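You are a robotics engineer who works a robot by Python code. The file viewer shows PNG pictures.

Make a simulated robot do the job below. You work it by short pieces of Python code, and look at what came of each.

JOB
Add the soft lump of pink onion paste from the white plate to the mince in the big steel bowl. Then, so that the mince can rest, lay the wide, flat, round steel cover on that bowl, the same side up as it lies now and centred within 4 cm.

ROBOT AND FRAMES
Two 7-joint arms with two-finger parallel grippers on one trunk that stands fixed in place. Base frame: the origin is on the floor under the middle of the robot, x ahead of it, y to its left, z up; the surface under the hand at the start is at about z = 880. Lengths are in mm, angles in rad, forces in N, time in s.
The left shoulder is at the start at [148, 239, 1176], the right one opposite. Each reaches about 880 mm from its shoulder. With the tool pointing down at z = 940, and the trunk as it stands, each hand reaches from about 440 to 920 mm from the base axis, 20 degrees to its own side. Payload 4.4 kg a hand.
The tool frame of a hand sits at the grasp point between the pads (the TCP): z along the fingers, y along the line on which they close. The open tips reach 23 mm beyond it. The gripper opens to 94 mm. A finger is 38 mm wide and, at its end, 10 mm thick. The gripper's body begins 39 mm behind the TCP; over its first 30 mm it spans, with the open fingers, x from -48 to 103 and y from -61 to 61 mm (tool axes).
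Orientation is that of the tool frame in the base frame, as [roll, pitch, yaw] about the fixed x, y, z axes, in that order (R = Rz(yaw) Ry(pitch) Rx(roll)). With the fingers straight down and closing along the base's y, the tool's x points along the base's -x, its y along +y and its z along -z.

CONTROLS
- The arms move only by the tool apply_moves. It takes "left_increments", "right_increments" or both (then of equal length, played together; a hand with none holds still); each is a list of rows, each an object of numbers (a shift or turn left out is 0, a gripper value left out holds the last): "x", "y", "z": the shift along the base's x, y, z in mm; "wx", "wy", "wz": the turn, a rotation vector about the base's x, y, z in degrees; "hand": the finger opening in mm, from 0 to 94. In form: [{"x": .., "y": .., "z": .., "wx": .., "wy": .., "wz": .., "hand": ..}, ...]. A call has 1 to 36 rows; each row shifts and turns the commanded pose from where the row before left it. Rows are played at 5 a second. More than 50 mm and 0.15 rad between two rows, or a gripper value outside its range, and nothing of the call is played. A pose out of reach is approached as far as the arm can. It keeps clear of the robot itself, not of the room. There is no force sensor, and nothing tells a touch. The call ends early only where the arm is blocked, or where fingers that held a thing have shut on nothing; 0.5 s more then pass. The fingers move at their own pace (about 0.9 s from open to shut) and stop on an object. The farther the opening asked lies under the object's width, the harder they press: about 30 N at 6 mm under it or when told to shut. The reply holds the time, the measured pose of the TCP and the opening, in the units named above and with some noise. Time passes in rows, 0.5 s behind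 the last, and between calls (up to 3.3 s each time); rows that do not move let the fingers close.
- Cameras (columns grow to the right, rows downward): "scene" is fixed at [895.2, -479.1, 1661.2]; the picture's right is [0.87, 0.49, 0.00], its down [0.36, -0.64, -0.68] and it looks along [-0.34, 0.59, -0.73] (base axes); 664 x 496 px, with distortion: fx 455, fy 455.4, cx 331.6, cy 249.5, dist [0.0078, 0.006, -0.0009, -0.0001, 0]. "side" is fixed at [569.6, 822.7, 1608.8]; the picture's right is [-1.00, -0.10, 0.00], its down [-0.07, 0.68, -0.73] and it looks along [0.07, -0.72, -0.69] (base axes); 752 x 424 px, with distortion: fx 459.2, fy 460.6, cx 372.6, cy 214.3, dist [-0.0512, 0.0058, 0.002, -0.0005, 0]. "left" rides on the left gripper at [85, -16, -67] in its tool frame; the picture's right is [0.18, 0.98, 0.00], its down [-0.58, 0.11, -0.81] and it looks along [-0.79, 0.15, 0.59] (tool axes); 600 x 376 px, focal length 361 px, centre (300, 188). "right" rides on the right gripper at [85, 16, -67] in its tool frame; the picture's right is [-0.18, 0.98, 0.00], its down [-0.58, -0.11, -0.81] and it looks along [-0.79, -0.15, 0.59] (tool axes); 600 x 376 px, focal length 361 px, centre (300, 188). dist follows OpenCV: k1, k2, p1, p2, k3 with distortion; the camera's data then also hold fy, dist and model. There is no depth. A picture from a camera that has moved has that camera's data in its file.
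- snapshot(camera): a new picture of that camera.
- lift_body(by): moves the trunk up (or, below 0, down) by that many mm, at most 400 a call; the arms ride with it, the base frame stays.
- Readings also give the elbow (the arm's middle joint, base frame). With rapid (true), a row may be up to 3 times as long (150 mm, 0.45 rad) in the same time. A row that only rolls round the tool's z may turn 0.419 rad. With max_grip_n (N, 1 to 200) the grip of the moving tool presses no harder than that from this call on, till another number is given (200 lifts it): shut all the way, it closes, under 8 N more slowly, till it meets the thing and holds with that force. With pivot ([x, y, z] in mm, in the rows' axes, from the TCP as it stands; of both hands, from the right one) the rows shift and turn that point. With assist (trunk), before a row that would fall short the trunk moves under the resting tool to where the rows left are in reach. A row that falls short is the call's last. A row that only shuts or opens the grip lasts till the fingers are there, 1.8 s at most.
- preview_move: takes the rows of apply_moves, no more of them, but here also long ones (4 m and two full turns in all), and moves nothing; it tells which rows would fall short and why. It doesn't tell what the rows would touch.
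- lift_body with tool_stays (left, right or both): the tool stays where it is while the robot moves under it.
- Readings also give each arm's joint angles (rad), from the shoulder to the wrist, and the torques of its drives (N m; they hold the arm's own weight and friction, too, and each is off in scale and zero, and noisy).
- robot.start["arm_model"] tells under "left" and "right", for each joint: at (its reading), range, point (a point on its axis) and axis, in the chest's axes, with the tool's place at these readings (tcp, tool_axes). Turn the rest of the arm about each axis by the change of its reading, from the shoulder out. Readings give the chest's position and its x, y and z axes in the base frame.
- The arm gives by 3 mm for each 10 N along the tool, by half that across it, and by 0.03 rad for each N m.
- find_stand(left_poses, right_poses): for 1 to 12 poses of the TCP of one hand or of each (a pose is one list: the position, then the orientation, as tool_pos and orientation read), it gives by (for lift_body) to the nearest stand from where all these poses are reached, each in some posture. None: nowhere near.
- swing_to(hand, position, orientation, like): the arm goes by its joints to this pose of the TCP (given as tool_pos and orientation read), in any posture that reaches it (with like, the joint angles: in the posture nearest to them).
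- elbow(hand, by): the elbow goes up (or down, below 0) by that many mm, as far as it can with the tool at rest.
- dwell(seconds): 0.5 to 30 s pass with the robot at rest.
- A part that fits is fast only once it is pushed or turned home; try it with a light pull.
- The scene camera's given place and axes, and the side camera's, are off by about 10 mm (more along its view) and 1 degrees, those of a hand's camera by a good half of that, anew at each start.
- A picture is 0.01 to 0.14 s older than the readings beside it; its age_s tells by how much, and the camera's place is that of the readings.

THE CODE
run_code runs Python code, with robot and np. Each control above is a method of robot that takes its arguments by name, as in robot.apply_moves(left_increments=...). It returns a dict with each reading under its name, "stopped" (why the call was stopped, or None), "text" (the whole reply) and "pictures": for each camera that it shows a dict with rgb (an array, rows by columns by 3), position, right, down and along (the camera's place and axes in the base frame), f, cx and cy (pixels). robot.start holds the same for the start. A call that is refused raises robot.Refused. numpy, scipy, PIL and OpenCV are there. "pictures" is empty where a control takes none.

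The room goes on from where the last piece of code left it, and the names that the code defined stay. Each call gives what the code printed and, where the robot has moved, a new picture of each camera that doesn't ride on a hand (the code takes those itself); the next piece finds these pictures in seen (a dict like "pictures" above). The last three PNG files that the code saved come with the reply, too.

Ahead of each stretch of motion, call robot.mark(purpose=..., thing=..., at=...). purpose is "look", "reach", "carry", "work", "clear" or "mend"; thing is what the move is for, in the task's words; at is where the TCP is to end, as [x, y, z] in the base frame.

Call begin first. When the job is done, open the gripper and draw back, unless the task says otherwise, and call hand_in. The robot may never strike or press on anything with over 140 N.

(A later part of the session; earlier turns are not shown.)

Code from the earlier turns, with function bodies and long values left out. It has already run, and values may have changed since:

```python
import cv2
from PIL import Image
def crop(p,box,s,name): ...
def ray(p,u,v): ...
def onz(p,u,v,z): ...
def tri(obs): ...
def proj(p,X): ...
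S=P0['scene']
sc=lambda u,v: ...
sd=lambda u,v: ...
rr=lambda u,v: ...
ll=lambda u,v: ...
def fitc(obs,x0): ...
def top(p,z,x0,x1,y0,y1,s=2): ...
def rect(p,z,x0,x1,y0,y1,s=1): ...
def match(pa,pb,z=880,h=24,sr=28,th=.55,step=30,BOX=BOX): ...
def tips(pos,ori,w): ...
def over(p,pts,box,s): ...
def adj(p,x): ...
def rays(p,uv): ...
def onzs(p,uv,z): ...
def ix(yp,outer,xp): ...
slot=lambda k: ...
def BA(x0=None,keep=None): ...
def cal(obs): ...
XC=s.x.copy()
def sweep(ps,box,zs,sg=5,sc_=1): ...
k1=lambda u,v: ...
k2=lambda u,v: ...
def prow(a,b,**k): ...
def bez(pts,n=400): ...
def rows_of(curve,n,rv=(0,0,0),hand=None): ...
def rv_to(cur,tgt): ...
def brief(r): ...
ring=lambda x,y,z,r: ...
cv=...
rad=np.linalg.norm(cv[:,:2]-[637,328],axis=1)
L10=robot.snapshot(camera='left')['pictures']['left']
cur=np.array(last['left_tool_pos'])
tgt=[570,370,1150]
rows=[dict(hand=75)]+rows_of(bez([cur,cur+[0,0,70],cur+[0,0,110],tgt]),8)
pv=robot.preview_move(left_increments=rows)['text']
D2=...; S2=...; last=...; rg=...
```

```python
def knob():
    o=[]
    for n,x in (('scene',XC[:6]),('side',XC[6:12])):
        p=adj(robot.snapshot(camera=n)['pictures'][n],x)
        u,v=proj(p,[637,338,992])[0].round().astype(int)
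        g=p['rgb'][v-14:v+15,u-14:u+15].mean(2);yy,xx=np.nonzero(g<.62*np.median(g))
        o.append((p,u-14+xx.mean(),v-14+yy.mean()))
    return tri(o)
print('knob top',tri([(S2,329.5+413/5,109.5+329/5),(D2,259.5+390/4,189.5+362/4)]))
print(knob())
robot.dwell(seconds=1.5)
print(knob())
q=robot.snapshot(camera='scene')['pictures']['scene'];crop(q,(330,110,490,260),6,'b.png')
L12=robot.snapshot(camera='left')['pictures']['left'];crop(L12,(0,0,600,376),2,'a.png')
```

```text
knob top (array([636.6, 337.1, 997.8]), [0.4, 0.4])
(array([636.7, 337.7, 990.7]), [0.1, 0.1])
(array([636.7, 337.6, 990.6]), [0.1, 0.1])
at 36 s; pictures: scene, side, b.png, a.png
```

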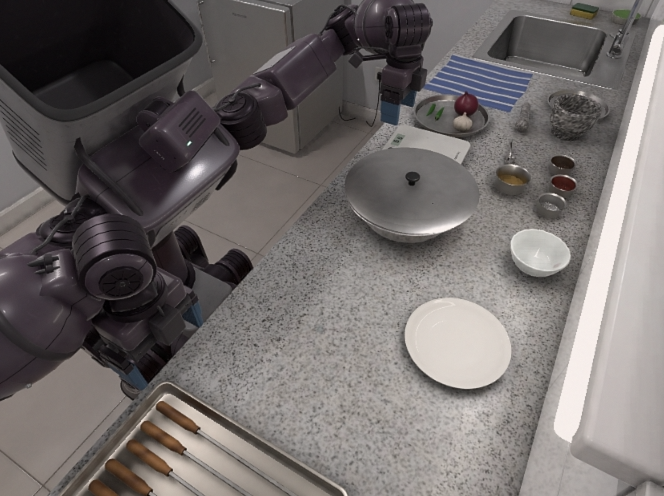

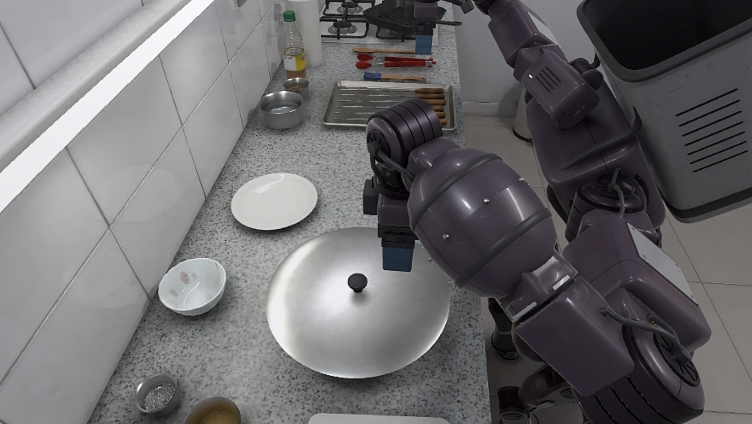

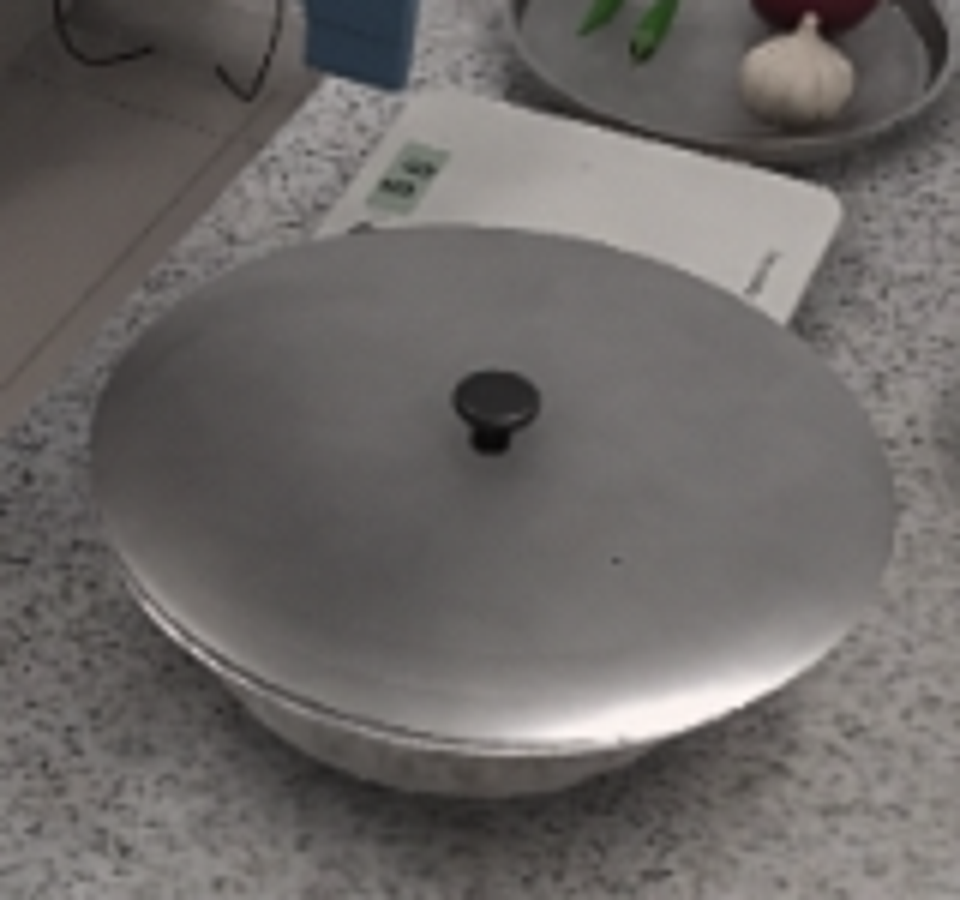

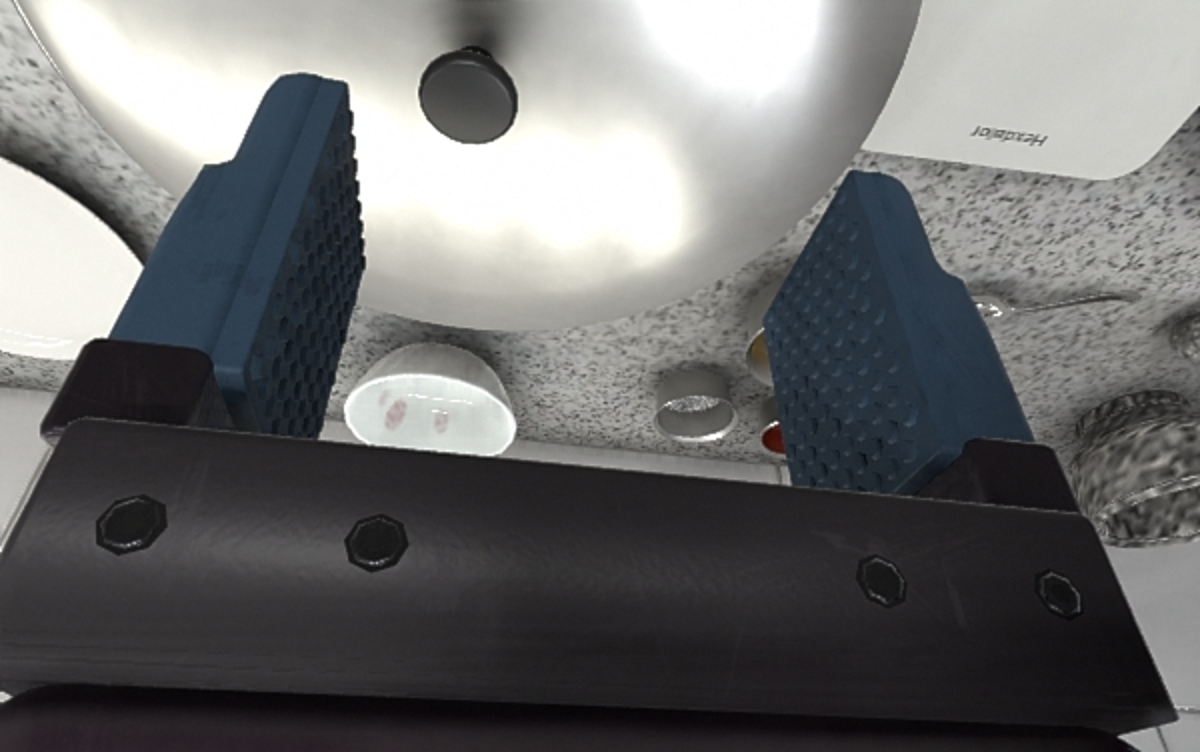

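Request:
hand_in()

```text
Handed in.
```

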